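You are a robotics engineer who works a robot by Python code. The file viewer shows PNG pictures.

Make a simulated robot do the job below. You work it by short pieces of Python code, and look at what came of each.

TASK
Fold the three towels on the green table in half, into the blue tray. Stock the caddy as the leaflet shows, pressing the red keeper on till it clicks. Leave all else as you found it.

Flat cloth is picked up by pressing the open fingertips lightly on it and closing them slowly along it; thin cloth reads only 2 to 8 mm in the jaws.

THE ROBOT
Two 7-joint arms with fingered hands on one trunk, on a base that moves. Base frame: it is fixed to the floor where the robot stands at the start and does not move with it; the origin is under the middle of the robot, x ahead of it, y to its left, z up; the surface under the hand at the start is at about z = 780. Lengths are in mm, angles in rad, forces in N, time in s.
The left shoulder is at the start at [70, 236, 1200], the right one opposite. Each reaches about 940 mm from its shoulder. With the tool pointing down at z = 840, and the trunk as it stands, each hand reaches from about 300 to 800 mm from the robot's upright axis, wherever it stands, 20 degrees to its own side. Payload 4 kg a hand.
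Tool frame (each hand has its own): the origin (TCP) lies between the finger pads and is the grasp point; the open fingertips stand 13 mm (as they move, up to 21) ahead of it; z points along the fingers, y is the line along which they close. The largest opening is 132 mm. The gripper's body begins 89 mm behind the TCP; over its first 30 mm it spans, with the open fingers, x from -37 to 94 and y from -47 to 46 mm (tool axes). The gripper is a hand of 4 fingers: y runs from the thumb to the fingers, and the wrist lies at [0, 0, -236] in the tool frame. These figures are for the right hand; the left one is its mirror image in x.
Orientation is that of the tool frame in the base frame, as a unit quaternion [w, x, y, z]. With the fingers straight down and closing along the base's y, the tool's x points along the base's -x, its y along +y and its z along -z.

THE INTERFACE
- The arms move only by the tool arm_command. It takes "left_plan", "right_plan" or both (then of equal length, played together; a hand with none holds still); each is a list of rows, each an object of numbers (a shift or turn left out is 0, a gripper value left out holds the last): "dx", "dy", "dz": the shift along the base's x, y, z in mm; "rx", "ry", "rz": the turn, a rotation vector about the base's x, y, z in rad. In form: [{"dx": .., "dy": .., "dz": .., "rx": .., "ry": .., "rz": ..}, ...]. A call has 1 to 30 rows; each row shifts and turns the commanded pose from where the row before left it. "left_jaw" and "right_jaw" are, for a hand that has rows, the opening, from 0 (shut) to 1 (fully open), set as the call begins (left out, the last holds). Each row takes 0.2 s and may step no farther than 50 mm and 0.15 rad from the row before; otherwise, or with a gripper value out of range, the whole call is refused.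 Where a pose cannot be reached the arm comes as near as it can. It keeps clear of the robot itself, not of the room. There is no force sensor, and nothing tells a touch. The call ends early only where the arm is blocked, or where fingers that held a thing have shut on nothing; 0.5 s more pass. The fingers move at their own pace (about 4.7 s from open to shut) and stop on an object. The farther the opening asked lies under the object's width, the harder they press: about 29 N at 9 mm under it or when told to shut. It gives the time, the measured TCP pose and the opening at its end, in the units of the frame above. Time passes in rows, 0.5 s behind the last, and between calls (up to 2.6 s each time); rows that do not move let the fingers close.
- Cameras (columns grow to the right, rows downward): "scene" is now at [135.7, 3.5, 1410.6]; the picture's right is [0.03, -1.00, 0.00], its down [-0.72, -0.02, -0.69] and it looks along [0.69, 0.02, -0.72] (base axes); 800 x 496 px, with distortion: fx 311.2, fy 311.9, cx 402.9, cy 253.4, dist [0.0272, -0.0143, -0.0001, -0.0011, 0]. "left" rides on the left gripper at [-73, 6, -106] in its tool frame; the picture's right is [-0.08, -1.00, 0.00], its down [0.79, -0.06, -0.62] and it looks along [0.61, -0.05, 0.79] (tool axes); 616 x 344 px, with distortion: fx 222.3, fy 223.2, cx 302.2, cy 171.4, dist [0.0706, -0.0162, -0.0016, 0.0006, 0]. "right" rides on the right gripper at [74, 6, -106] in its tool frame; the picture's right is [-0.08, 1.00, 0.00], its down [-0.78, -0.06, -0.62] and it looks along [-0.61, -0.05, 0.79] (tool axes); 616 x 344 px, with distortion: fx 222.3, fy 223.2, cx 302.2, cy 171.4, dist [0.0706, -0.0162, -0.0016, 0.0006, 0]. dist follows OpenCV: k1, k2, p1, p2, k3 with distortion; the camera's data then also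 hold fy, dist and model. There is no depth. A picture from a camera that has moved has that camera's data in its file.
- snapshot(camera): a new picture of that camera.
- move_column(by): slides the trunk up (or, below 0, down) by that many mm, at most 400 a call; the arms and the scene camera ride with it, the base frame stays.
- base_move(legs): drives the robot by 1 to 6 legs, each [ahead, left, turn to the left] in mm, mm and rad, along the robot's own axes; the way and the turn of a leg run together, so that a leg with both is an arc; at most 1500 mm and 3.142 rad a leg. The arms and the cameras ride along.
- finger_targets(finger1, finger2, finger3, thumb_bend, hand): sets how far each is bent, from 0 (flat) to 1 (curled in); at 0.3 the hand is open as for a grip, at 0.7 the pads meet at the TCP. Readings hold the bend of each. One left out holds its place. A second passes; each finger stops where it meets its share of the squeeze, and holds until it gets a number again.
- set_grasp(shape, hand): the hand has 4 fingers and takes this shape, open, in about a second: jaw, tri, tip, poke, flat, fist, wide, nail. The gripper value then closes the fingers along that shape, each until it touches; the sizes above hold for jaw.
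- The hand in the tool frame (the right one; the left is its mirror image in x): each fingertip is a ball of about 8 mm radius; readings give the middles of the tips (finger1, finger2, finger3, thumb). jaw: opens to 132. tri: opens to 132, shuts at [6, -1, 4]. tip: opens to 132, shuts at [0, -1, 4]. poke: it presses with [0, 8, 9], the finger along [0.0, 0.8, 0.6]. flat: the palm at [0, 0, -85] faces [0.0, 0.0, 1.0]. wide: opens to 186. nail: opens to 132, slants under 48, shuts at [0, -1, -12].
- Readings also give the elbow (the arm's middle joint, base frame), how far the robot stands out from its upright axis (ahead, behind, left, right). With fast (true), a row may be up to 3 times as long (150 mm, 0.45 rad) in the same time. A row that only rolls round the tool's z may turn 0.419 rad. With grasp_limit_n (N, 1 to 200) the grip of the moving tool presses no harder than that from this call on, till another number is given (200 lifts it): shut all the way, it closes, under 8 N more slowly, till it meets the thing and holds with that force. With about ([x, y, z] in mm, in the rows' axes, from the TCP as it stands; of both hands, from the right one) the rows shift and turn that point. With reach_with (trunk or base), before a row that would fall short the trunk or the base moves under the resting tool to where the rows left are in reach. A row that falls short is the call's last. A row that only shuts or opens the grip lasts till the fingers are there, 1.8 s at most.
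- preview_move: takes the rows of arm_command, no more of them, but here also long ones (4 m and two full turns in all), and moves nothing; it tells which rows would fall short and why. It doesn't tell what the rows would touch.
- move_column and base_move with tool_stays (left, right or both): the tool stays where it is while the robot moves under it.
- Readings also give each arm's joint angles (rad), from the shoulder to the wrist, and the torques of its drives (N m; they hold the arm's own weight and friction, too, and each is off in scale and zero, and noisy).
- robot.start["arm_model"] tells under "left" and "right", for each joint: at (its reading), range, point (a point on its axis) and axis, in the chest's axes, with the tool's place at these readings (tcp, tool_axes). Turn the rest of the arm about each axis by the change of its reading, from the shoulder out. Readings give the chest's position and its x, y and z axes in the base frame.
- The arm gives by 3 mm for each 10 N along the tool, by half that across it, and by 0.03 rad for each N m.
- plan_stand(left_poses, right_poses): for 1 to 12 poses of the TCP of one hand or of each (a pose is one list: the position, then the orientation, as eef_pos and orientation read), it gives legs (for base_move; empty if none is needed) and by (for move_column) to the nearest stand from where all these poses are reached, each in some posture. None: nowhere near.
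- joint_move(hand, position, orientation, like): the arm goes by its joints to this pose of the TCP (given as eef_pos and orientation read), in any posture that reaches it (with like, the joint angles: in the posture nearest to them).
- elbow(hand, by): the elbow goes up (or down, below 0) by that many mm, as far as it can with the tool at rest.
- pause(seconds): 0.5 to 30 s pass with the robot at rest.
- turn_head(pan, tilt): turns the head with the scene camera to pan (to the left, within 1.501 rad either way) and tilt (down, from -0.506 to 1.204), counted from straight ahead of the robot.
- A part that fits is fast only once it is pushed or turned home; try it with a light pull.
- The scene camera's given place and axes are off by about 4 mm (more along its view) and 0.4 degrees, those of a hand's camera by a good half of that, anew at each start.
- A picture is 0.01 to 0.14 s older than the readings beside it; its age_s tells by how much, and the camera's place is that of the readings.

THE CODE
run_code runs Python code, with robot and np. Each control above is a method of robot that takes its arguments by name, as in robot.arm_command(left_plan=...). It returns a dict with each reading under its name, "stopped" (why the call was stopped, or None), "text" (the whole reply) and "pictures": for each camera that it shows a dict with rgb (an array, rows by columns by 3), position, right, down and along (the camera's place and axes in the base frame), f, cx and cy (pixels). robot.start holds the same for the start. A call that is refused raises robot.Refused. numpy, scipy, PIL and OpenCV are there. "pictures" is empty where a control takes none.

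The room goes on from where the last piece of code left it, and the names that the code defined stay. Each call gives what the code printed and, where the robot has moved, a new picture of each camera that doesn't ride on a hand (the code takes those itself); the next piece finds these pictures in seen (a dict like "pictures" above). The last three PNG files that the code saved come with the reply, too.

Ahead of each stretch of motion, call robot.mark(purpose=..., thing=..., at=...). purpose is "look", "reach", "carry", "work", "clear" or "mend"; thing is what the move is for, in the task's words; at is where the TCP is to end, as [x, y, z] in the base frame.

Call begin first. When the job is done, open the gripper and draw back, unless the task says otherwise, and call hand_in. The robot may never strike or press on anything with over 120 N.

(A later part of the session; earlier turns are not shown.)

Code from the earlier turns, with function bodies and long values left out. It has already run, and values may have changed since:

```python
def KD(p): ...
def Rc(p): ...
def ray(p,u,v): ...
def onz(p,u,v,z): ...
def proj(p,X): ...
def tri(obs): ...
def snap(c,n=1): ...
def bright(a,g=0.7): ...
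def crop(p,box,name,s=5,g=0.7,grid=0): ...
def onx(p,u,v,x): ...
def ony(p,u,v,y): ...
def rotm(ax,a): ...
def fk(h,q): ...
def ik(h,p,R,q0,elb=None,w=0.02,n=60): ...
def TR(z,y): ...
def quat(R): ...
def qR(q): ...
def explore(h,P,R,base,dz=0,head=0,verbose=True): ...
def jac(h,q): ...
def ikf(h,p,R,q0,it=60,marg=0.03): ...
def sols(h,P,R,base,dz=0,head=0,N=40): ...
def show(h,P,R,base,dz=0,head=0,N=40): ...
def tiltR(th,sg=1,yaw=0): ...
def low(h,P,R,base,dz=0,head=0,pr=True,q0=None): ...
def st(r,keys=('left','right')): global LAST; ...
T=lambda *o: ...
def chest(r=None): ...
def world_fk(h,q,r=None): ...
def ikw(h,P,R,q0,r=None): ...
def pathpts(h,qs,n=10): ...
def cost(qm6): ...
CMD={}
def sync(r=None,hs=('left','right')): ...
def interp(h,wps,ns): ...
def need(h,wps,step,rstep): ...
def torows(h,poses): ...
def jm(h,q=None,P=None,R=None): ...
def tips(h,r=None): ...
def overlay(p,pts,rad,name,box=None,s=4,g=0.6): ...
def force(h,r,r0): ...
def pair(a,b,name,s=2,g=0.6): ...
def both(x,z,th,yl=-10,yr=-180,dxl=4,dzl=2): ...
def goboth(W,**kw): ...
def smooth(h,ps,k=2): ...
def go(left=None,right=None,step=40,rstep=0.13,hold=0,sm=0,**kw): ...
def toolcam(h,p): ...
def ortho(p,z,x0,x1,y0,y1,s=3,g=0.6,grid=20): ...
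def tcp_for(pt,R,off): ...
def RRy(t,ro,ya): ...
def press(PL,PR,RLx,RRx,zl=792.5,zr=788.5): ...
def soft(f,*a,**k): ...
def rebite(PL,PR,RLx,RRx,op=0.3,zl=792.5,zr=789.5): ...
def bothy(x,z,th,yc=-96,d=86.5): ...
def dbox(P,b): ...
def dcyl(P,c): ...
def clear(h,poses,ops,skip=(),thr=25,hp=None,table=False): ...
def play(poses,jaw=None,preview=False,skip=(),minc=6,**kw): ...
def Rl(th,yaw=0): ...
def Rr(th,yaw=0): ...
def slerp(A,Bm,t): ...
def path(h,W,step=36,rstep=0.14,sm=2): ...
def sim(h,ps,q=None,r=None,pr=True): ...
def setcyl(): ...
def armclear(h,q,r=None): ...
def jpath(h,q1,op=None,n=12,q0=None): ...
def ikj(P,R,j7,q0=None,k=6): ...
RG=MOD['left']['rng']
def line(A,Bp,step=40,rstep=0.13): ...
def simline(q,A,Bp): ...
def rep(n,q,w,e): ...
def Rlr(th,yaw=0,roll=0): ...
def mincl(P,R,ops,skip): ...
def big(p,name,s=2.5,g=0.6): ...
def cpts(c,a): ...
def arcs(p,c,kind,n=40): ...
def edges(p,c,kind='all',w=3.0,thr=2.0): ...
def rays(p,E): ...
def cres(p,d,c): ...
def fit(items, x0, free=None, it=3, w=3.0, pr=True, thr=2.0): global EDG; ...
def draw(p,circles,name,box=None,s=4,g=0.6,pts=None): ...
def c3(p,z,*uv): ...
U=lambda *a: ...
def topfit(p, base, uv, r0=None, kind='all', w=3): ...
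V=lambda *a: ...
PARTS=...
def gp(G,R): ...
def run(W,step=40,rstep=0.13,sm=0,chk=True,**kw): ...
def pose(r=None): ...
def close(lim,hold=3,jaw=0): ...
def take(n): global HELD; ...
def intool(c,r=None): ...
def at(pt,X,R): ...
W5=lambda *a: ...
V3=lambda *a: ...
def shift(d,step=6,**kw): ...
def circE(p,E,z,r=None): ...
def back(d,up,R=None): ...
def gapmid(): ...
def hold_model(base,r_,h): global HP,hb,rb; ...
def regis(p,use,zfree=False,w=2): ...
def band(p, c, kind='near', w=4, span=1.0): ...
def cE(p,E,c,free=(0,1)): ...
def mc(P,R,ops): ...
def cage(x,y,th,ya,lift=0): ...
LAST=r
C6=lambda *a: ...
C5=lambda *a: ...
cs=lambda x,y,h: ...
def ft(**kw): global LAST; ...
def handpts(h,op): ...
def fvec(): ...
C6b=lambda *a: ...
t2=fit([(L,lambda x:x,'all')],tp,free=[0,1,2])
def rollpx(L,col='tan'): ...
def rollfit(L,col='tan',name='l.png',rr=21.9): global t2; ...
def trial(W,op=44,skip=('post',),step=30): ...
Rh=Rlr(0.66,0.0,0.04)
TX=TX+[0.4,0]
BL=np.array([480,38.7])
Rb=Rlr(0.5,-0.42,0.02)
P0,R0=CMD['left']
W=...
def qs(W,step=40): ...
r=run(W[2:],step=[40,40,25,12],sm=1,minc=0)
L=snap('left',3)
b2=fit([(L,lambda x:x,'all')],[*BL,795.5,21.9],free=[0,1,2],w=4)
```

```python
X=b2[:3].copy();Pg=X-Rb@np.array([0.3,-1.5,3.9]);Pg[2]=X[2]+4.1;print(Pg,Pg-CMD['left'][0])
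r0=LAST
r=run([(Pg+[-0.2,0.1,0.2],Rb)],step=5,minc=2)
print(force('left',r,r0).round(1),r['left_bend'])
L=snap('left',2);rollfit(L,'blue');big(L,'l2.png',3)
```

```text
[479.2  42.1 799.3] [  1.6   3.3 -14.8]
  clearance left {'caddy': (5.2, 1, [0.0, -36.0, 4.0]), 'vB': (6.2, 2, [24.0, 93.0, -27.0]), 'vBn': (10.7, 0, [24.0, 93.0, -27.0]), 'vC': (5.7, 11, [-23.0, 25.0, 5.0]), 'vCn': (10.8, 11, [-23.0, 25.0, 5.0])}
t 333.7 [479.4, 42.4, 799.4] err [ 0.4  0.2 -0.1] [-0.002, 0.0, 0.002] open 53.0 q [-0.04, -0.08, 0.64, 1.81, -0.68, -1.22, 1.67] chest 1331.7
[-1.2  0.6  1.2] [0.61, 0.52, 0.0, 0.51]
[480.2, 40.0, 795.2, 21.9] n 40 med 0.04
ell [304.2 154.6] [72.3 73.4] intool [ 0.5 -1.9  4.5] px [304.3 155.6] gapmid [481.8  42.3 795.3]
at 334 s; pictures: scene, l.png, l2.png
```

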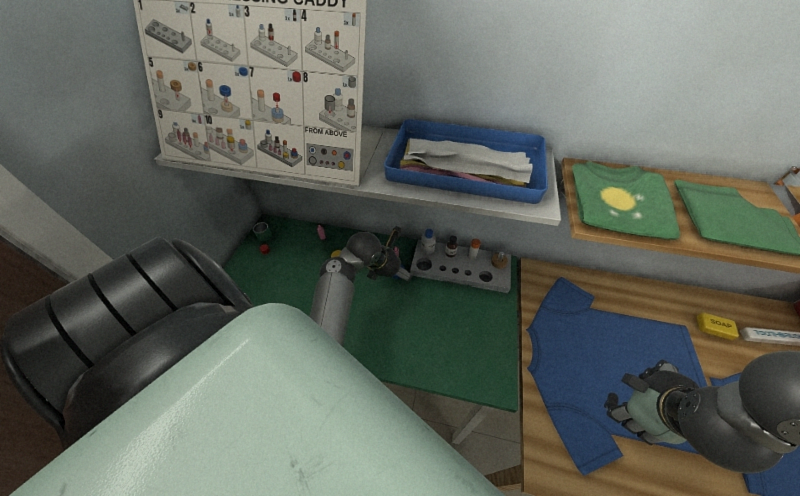

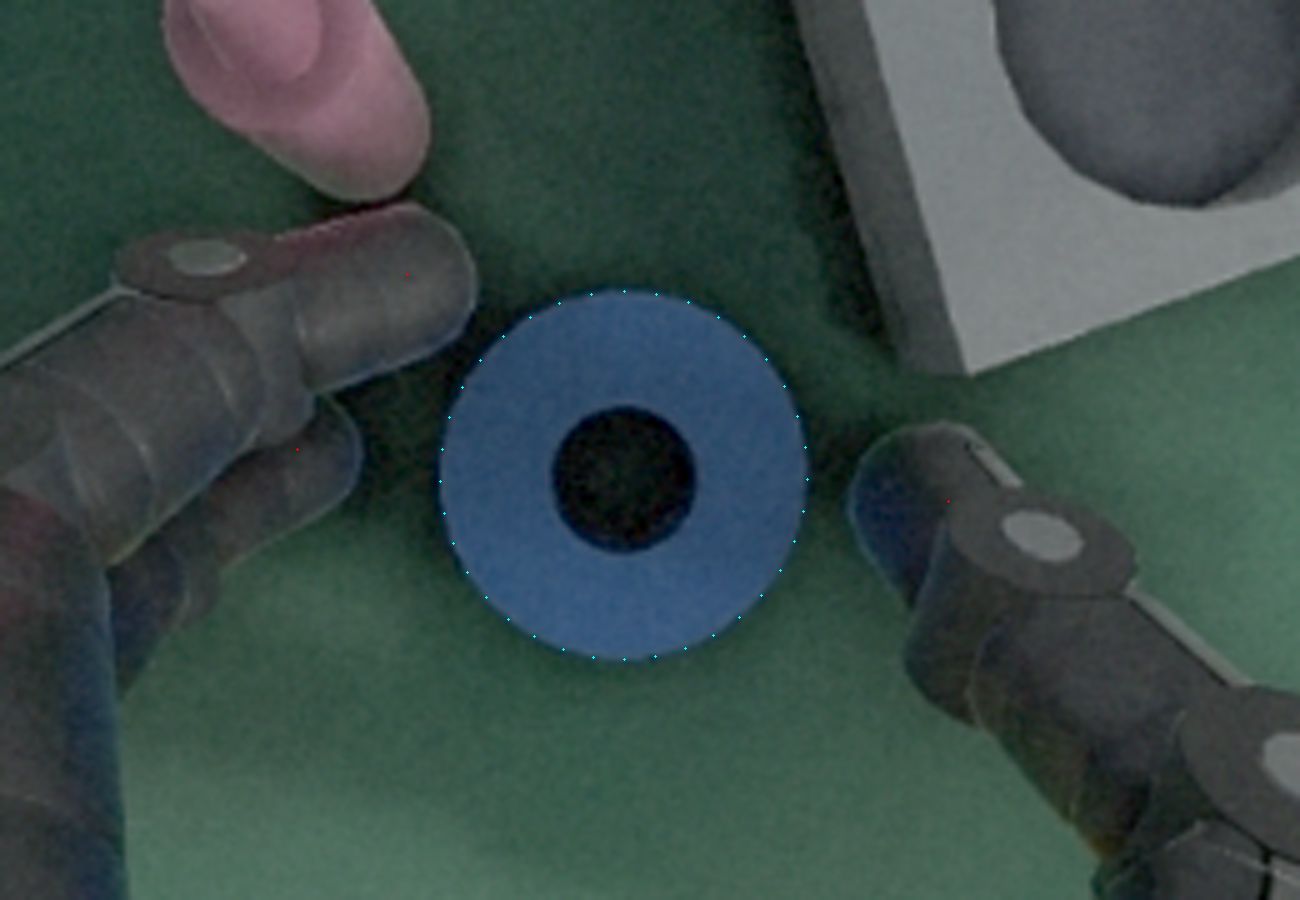

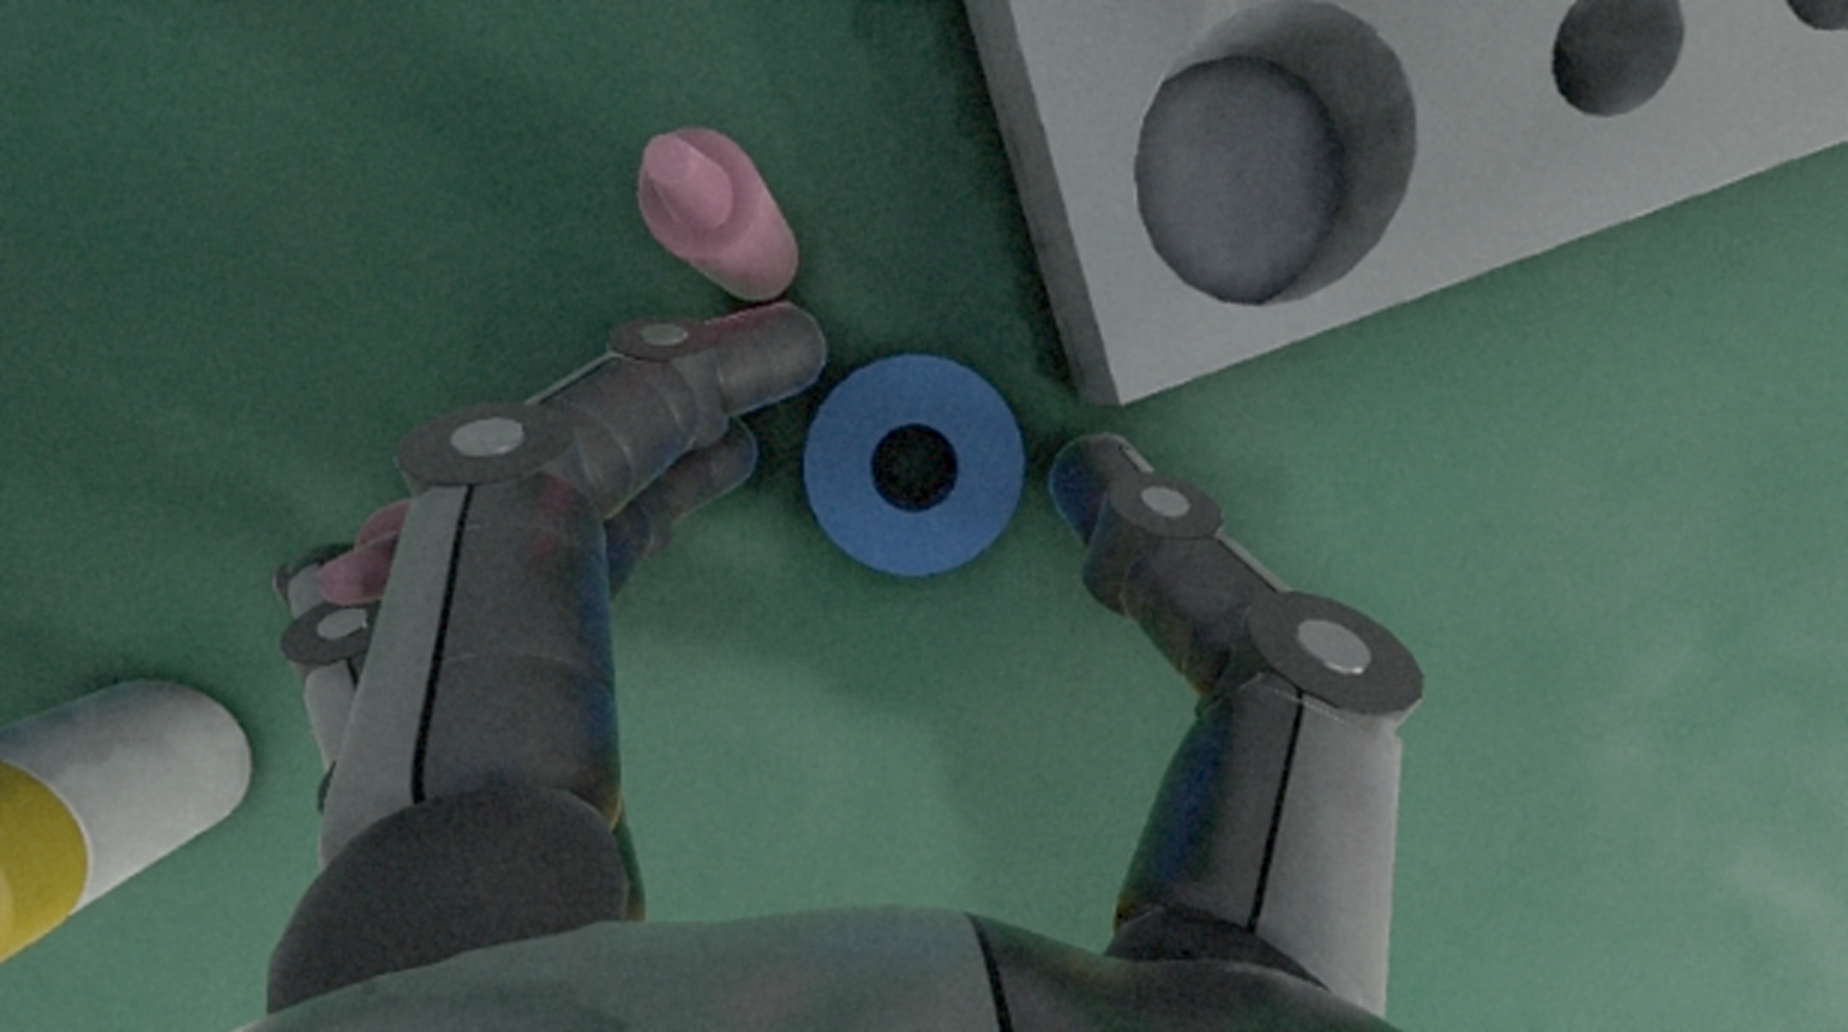

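```python
r=shift([0,0,-0.8],minc=2)
r=ft(finger2=0.62,thumb_bend=0.61)
L=snap('left',2);rollfit(L,'blue')
```

```text
clearance left {'caddy': (5.4, 0, [0.0, -36.0, 4.0]), 'vB': (7.3, 2, [24.0, 88.0, -34.0]), 'vBn': (10.7, 2, [0.0, 54.0, -48.0]), 'vC': (5.7, 2, [-23.0, 25.0, 5.0]), 'vCn': (10.8, 2, [-23.0, 25.0, 5.0])}
t 334.1 [479.1, 41.4, 798.4] err [ 0.1 -0.8 -0.3] [-0.004, 0.001, 0.002] open 53.0 q [-0.04, -0.08, 0.64, 1.81, -0.68, -1.22, 1.67] chest 1331.7
t 335.4 open 42.5 [0.61, 0.57, 0.0, 0.58] [[-22.8, 23.1, 5.9], [-0.1, 28.6, 6.5], [23.0, 103.4, -13.4], [-0.4, -30.6, 4.5]] None
[481.2, 42.2, 795.0, 21.9] n 40 med 0.05
ell [298.1 154.4] [71.9 73.8] intool [0.4 1.7 4.3] px [298.3 155.2] gapmid [481.3  41.2 794.8]
at 335 s; pictures: scene, l.png
```

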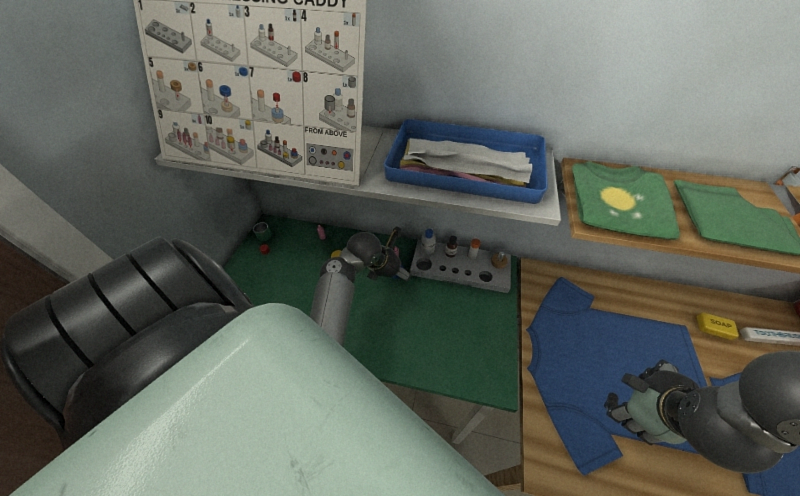

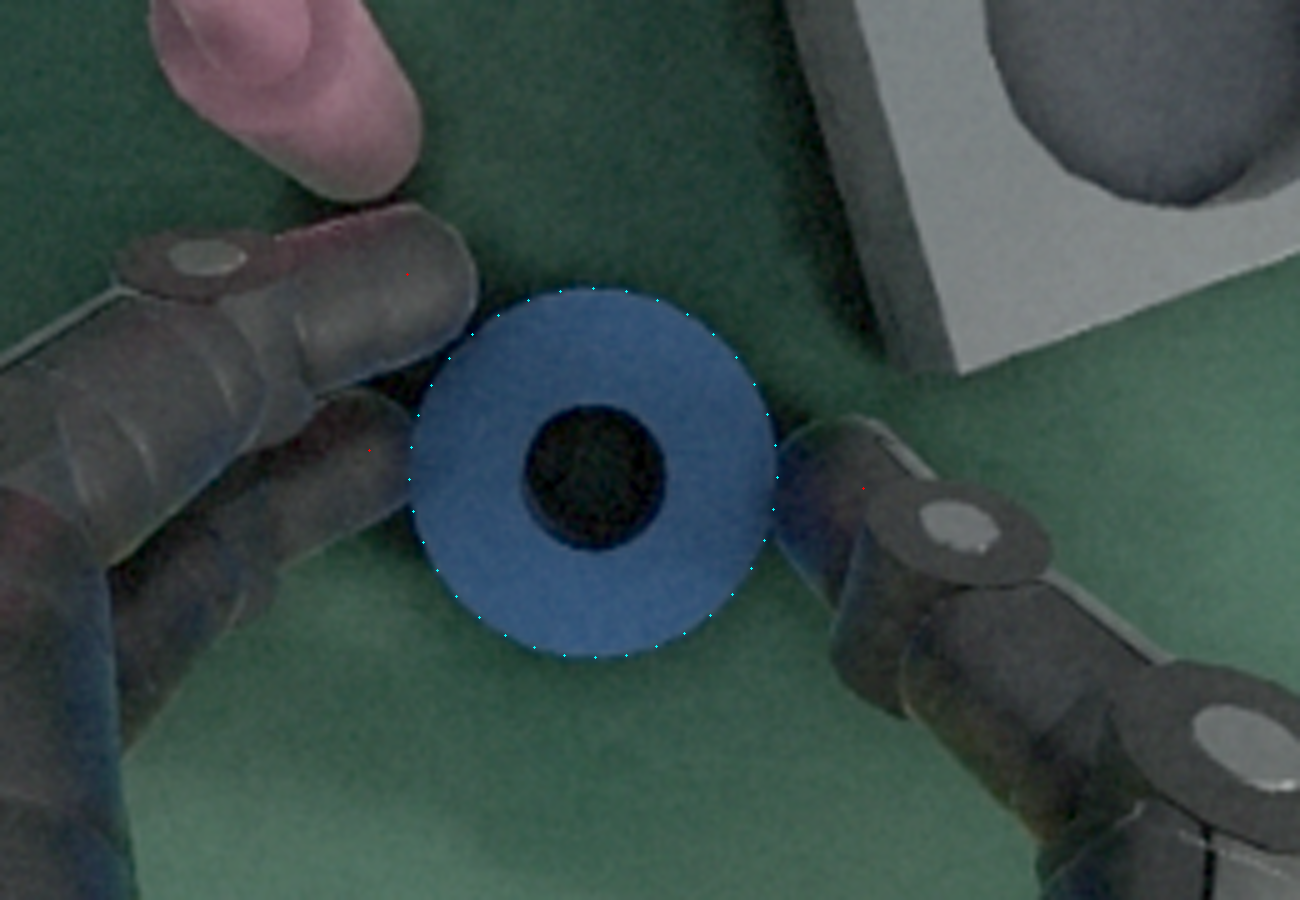

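```python
hold_model(np.r_[t2[:2],t2[2]-15],22,15);rt=intool(t2)
robot.mark(purpose='carry',thing='blue roll',at=[558,-245,840])
P0,R0=CMD['left']
W=[(P0+[0,0,0.01],Rb),(P0+[0,0,0.3],Rb),(P0+[-1,0.5,6],Rb),at(rt,[455,50,806],Rb),at(rt,[428,30,808],Rlr(0.5,-0.36,0.02)),at(rt,[420,-30,808],Rlr(0.5,-0.25,0.02)),at(rt,[424,-120,809],Rlr(0.52,-0.14,0.02))]
print(trial(W,op=42,skip=()))
r=run(W,step=[6,6,6,14,22,28,30],sm=0,minc=2)
print(r['left_bend'],r['left_fingertips'])
L=snap('left',2);rollfit(L,'blue')
```

```text
({}, {'caddy': 7.2, 'vB': 7.3, 'vBn': 12.4, 'vC': 5.7, 'vCn': 10.8}, np.float64(0.25), [0.01, 0.38, -0.53, 1.86, 0.43, -1.35, 2.08])
  clearance left {'caddy': (7.1, 5, [0.0, -31.0, 4.0]), 'vB': (7.3, 5, [24.0, 88.0, -34.0]), 'vBn': (12.4, 5, [24.0, 88.0, -34.0]), 'vC': (5.7, 5, [-23.0, 25.0, 5.0]), 'vCn': (10.8, 5, [-23.0, 25.0, 5.0])}
t 338.7 [422.3, -121.7, 812.9] err [ 0.3 -0.2  0. ] [0.002, 0.0, -0.003] open 39.0 q [0.01, 0.39, -0.54, 1.87, 0.45, -1.35, 2.07] chest 1331.7
[0.61, 0.56, 0.0, 0.61] [[-22.8, 23.1, 5.9], [0.3, 31.2, 6.9], [23.0, 103.4, -13.4], [0.1, -25.4, 4.0]]
[424.8, -117.3, 808.4, 21.9] n 39 med 0.08
ell [293.3 153.1] [72.2 73.2] intool [0.7 4.7 4.9] px [293.5 154.4] gapmid [ 424.7 -121.2  808.8]
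at 339 s; pictures: scene, l.png
```

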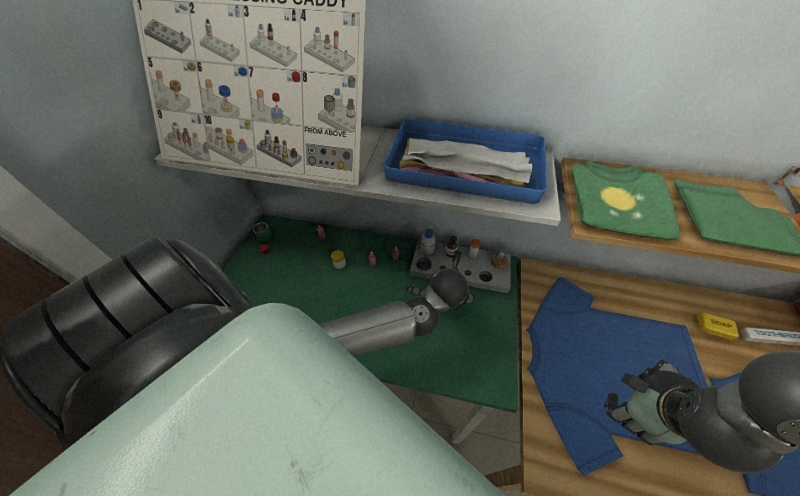

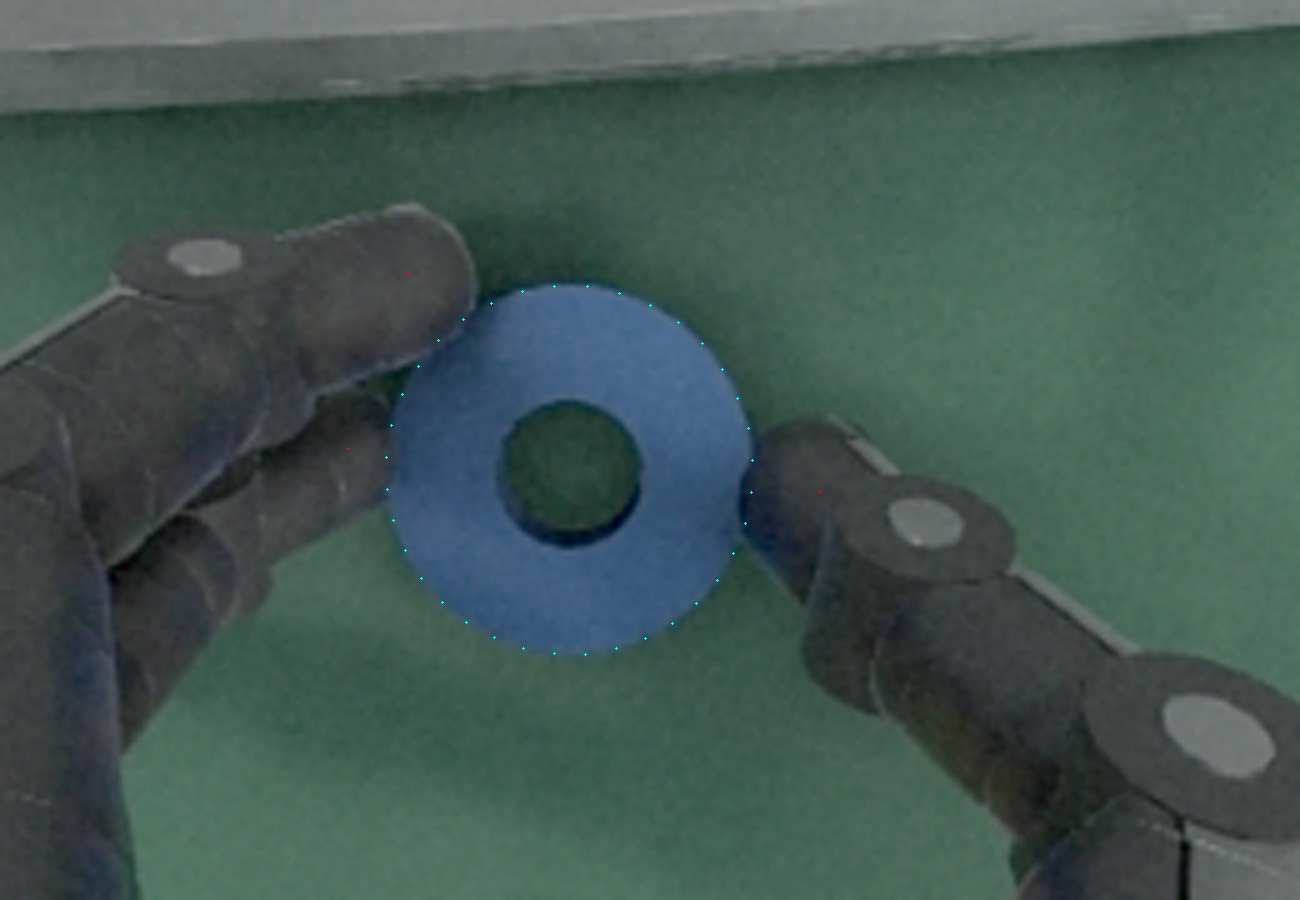

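```python
rt=intool(t2)+[0,0,0.3];HP=[];hold_model(np.r_[t2[:2],t2[2]-15],22,15);rbt=rt+Rlr(0.5,0,0.02).T@[0,0,-15]
print(TX)
W=[at(rt,[436,-195,820],Rlr(0.58,-0.1,0.02)),at(rt,[470,-238,850],Rlr(0.66,-0.06,0.04)),at(rt,[520,-244.5,870],Rh),at(rbt,[TX[0]-0.8,TX[1],853.5],Rh)]
tr=trial(W,op=40,skip=());print(tr)
assert tr[2]>0.06
r=run(W,step=[30,32,28,21],sm=1,minc=0,skip=('post',))
print(r['left_bend'],r['left_fingertips'])
L=snap('left',3);rollfit(L,'blue');big(L,'l2.png',3)
```

```text
[ 561.4 -243.6]
({'shelf': 15, 'shelf2': 14, 'br4': 11}, {'caddy': 13.5, 'post': 6.0, 'shelf': 19.0, 'shelf2': 18.5, 'br4': 14.7}, np.float64(0.56), [0.55, 0.19, -0.77, 1.32, 0.53, -1.35, 2.2])
  arm {'shelf': 15, 'shelf2': 14, 'br4': 11} mg 0.57 [0.55, 0.19, -0.77, 1.32, 0.53, -1.35, 2.2]
  clearance left {'caddy': (13.6, 10, [-10.0, 7.0, 26.0]), 'br4': (14.7, 26, [0.0, 0.0, -236.0])}
t 340.8 [556.0, -249.9, 872.0] err [ 0.5 -1.2 -0.7] [-0.003, 0.005, -0.002] open 39.0 q [0.55, 0.2, -0.77, 1.34, 0.52, -1.36, 2.22] chest 1330.6
[0.61, 0.56, 0.0, 0.61] [[-22.8, 23.1, 5.9], [0.3, 31.2, 6.9], [23.0, 103.4, -13.4], [0.1, -25.4, 4.0]]
[558.8, -244.9, 867.3, 21.9] n 38 med 0.09
ell [292.9 153.4] [71.  72.3] intool [0.8 4.8 5.6] px [293.3 153.6] gapmid [ 558.9 -249.   868.3]
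at 341 s; pictures: scene, l.png, l2.png
```

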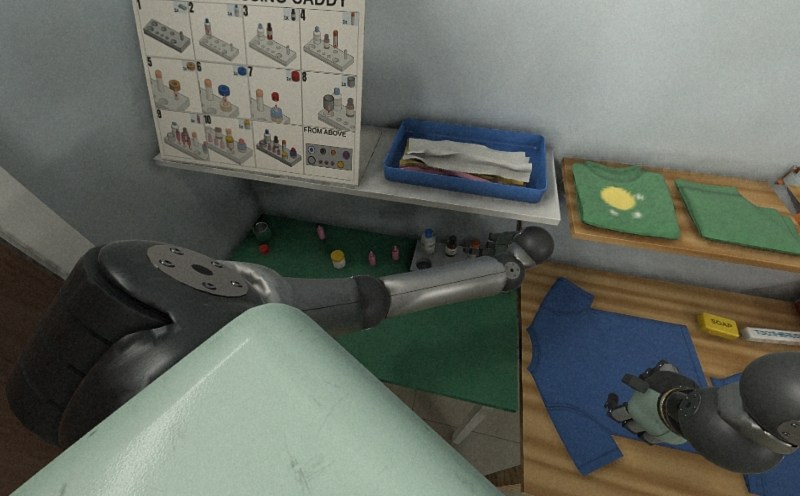

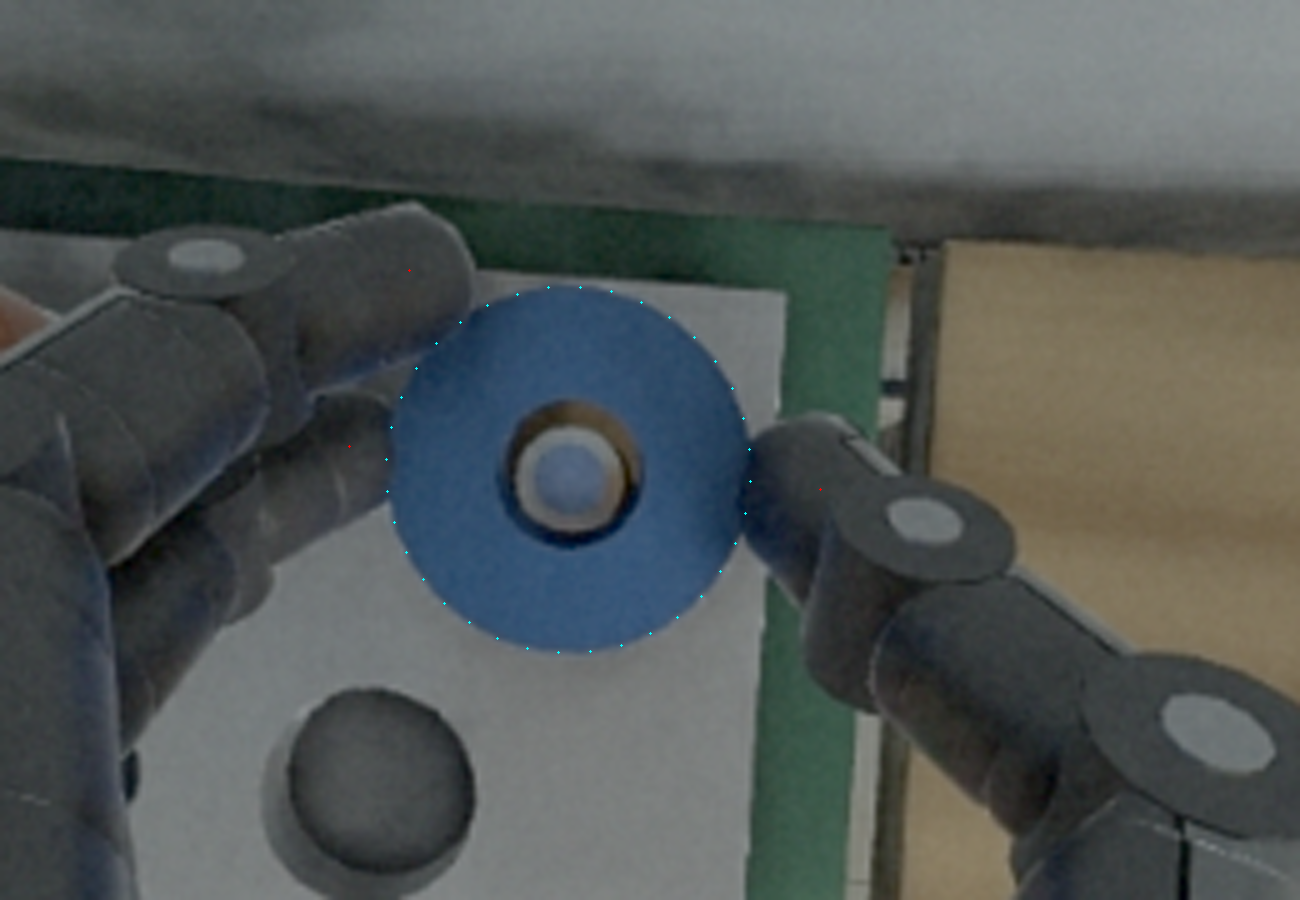

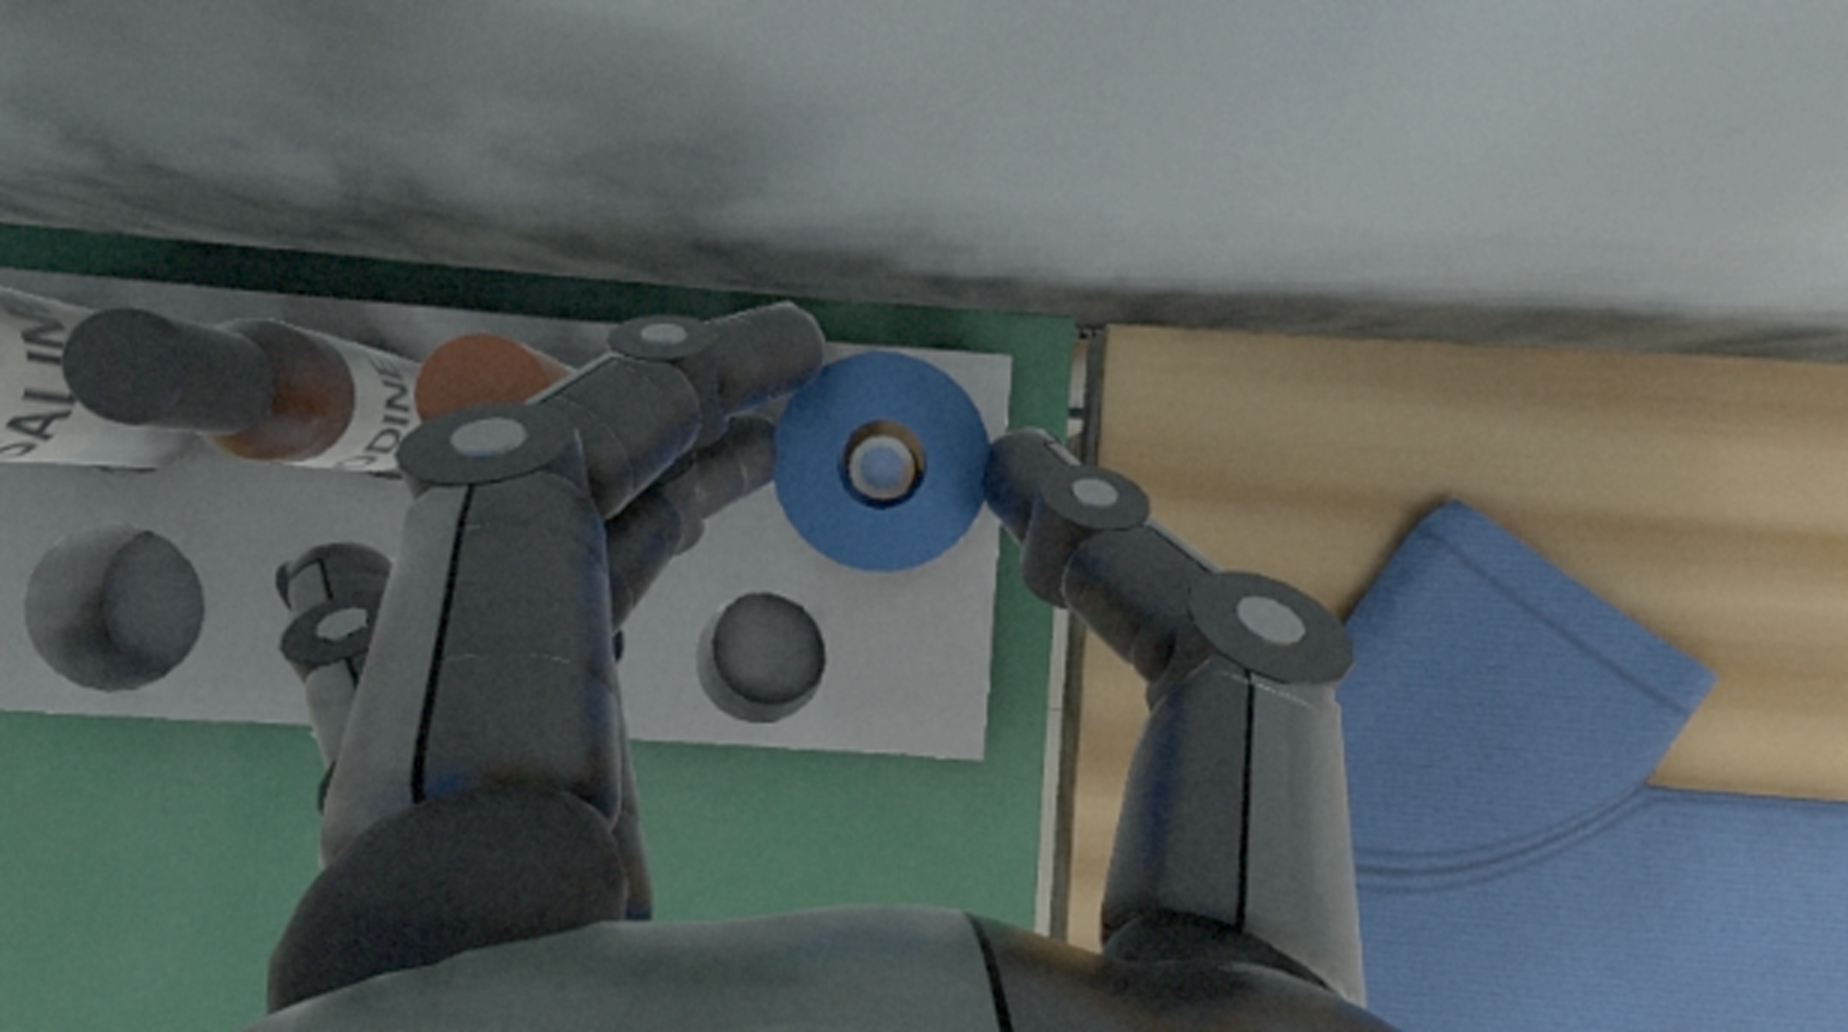

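```python
rbt=intool(t2)+Rlr(0.5,0,0.02).T@[0,0,-15]
P,R=pose();Xb=P+R@rbt;print('bottom now',Xb.round(1))
TB=Xb[:2]+[-1.3,0.7]
r0=LAST
r=run([at(rbt,[*TB,850],Rlr(0.65,0,0.035)),at(rbt,[*TB,840],Rlr(0.615,0,0.03)),at(rbt,[*TB,829],Rlr(0.57,0,0.03)),at(rbt,[*TB,820.5],Rlr(0.54,0,0.03))],step=[5,5.6,6,5],minc=0,skip=('post','tan'))
print(force('left',r,r0).round(1),r['left_bend'])
L=snap('left',2);rollfit(L,'blue');big(L,'l2.png',3)
```

```text
bottom now [ 561.1 -244.7  852.5]
  arm {'shelf': 17, 'shelf2': 16, 'br3': 21, 'br4': 10} mg 0.51 [0.54, 0.11, -0.6, 1.21, 0.4, -1.32, 2.18]
  clearance left {'br4': (14.3, 12, [0.0, 0.0, -236.0]), 'caddy': (13.6, 20, [24.0, 2.0, 6.0])}
t 342.6 [557.3, -250.0, 840.0] err [ 0.3 -0.9 -0.5] [0.003, 0.002, -0.005] open 39.0 q [0.53, 0.11, -0.6, 1.22, 0.41, -1.33, 2.17] chest 1330.6
[ 1.3  0.5 -1. ] [0.61, 0.56, 0.0, 0.61]
[559.2, -245.5, 834.8, 21.9] n 38 med 0.09
ell [293.9 154.2] [68.5 73.4] intool [1.1 4.3 5.6] px [293.3 154.2] gapmid [ 559.7 -249.1  836. ]
at 343 s; pictures: scene, l.png, l2.png
```

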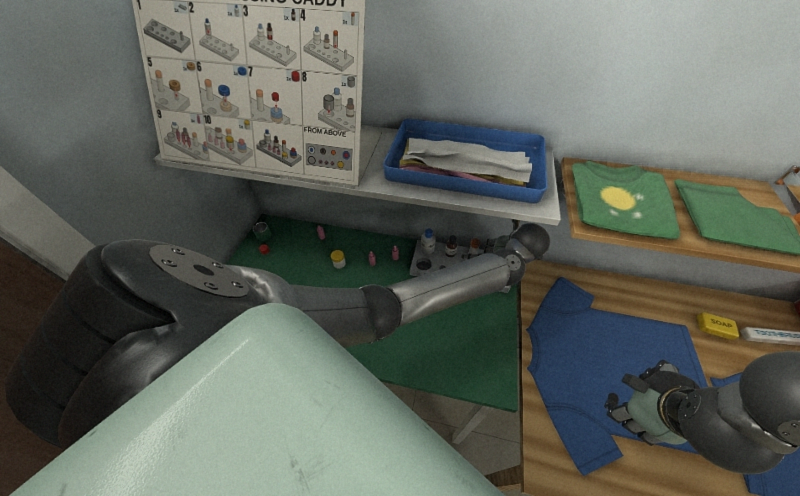

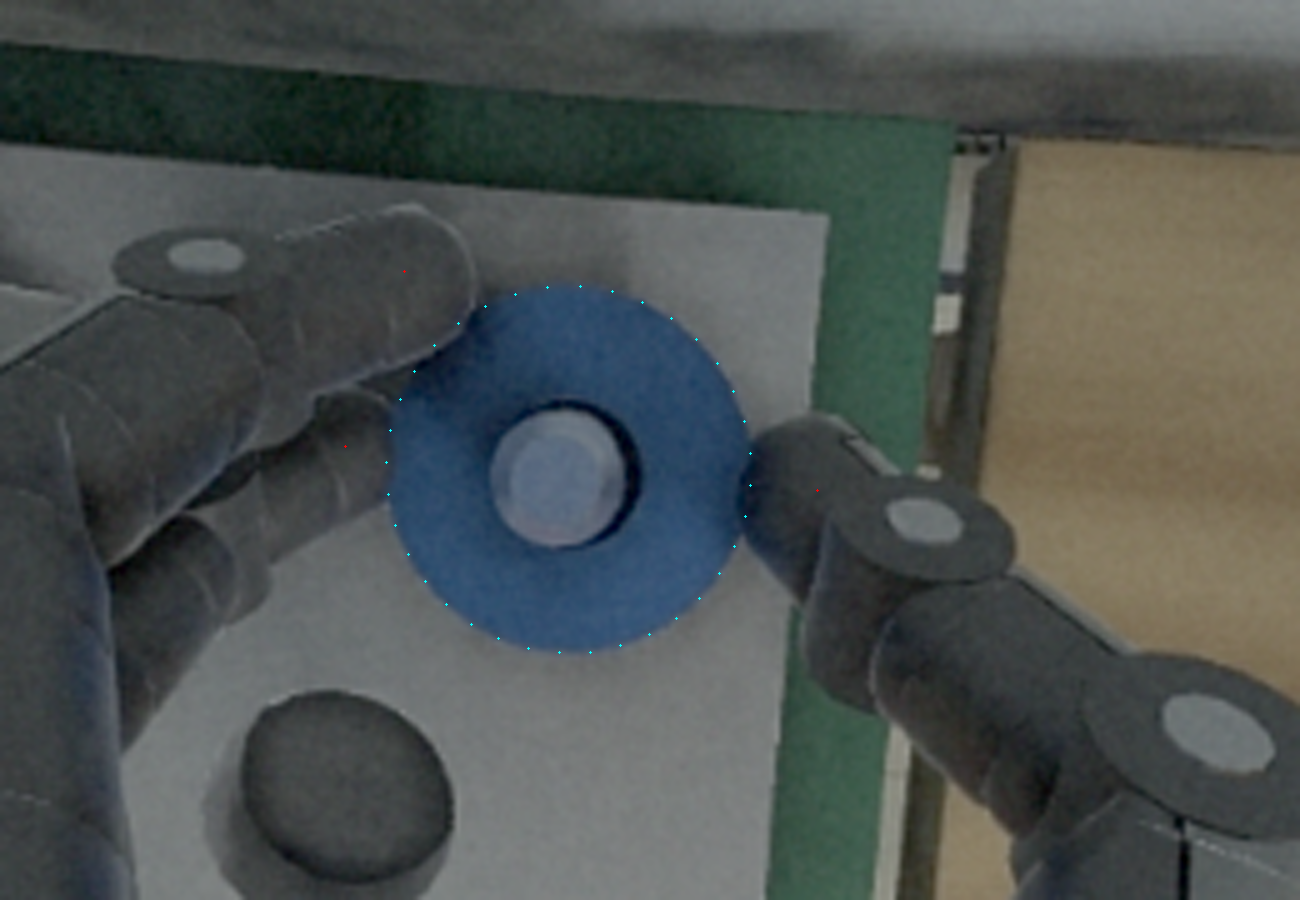

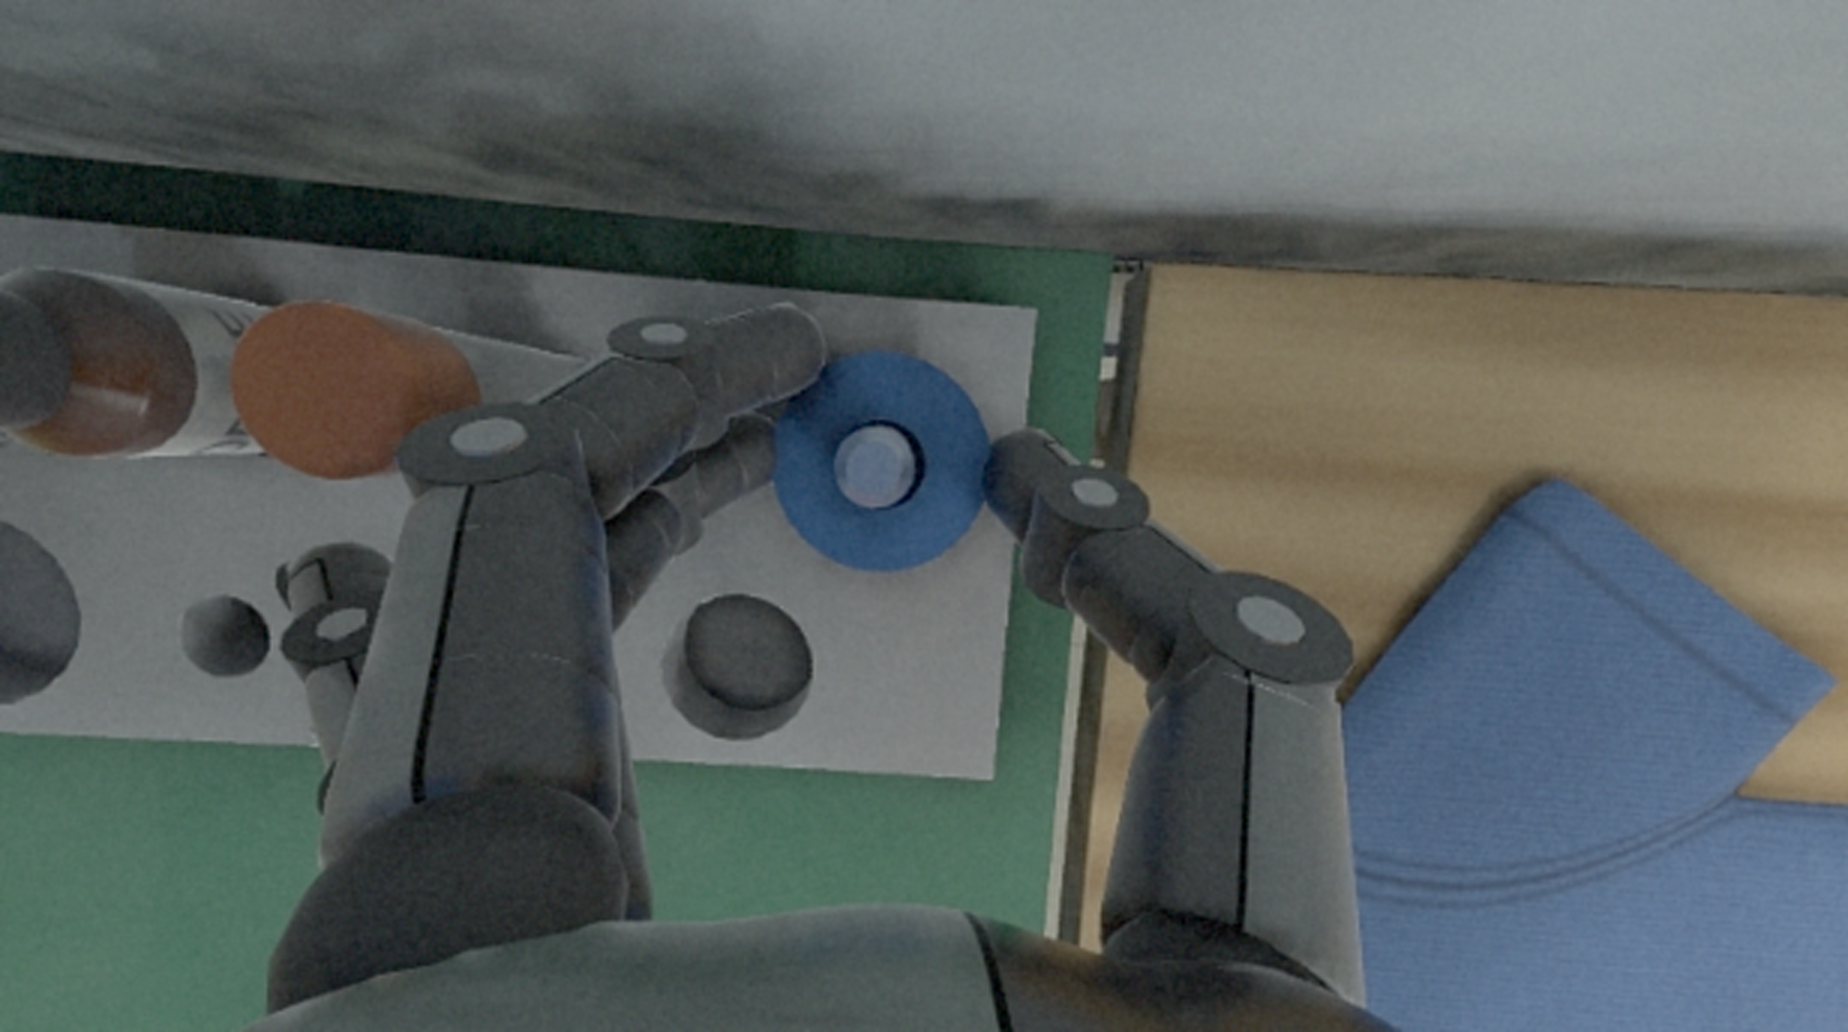

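```python
robot.mark(purpose='clear',thing='blue roll',at=[510,-245,872])
r=ft(finger2=0.52,thumb_bend=0.56)
HP=[];PARTS['blue']=(560,-244.5,22,15,820);take('keeper');KP=np.array([470,452.])
L=snap('left',2);big(L,'l2.png',3)
for th in (0.5,0.6):
  for yaw in (0.5,0.6,0.7,0.8,0.9,1.0,1.1,1.2):
    R=Rlr(th,yaw,0.02);P,_=gp([*KP,797],R)
    c=clear('left',[(P,R),(P+[0,0,25],R)],[50],(),thr=30)
    q=ikj(P,R,0.2,k=1)
    print(th,yaw,{k:v[0] for k,v in c.items()},q.round(2).tolist(),armclear('left',q))
```

```text
t 343.8 open 44.9 [0.61, 0.52, 0.0, 0.57] [[-22.8, 23.1, 5.9], [0.2, 38.2, 5.7], [23.0, 103.4, -13.4], [0.9, -31.7, 4.2]] None
0.5 0.5 {'leftwall': 4.5, 'cup': 24.2} [0.07, 0.2, 1.23, 1.47, -0.28, -1.18, 1.59] {}
0.5 0.6 {'leftwall': 12.3, 'cup': 27.3} [0.05, 0.2, 1.16, 1.48, -0.14, -1.19, 1.63] {}
0.5 0.7 {'leftwall': 20.8} [0.05, 0.2, 1.09, 1.48, 0.04, -1.19, 1.61] {}
0.5 0.8 {'leftwall': 29.9} [0.08, 0.2, 1.04, 1.47, 0.27, -1.19, 1.53] {}
0.5 0.9 {} [0.14, 0.2, 1.0, 1.44, 0.53, -1.16, 1.39] {}
0.5 1.0 {'cup': 27.1} [0.24, 0.2, 1.01, 1.38, 0.76, -1.1, 1.23] {}
0.5 1.1 {'cup': 23.5} [0.34, 0.2, 1.05, 1.32, 0.92, -1.01, 1.11] {}
0.5 1.2 {'cup': 20.0} [0.45, 0.2, 1.12, 1.27, 1.01, -0.88, 1.03] {}
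0.6 0.5 {'leftwall': 4.6, 'cup': 25.2} [-0.05, 0.2, 1.17, 1.51, -0.39, -1.03, 1.82] {}
0.6 0.6 {'leftwall': 12.4, 'cup': 28.2} [-0.07, 0.2, 1.09, 1.52, -0.24, -1.05, 1.85] {}
0.6 0.7 {'leftwall': 21.0} [-0.07, 0.2, 1.02, 1.53, -0.07, -1.07, 1.84] {}
0.6 0.8 {} [-0.05, 0.2, 0.96, 1.52, 0.13, -1.09, 1.79] {}
0.6 0.9 {} [-0.0, 0.2, 0.91, 1.49, 0.35, -1.09, 1.7] {}
0.6 1.0 {'cup': 27.1} [0.07, 0.2, 0.88, 1.45, 0.58, -1.08, 1.58] {}
0.6 1.1 {'cup': 23.5} [0.15, 0.2, 0.88, 1.39, 0.78, -1.03, 1.46] {}
0.6 1.2 {'cup': 20.1} [0.25, 0.2, 0.91, 1.32, 0.93, -0.95, 1.36] {}
at 344 s; pictures: scene, l2.png
```

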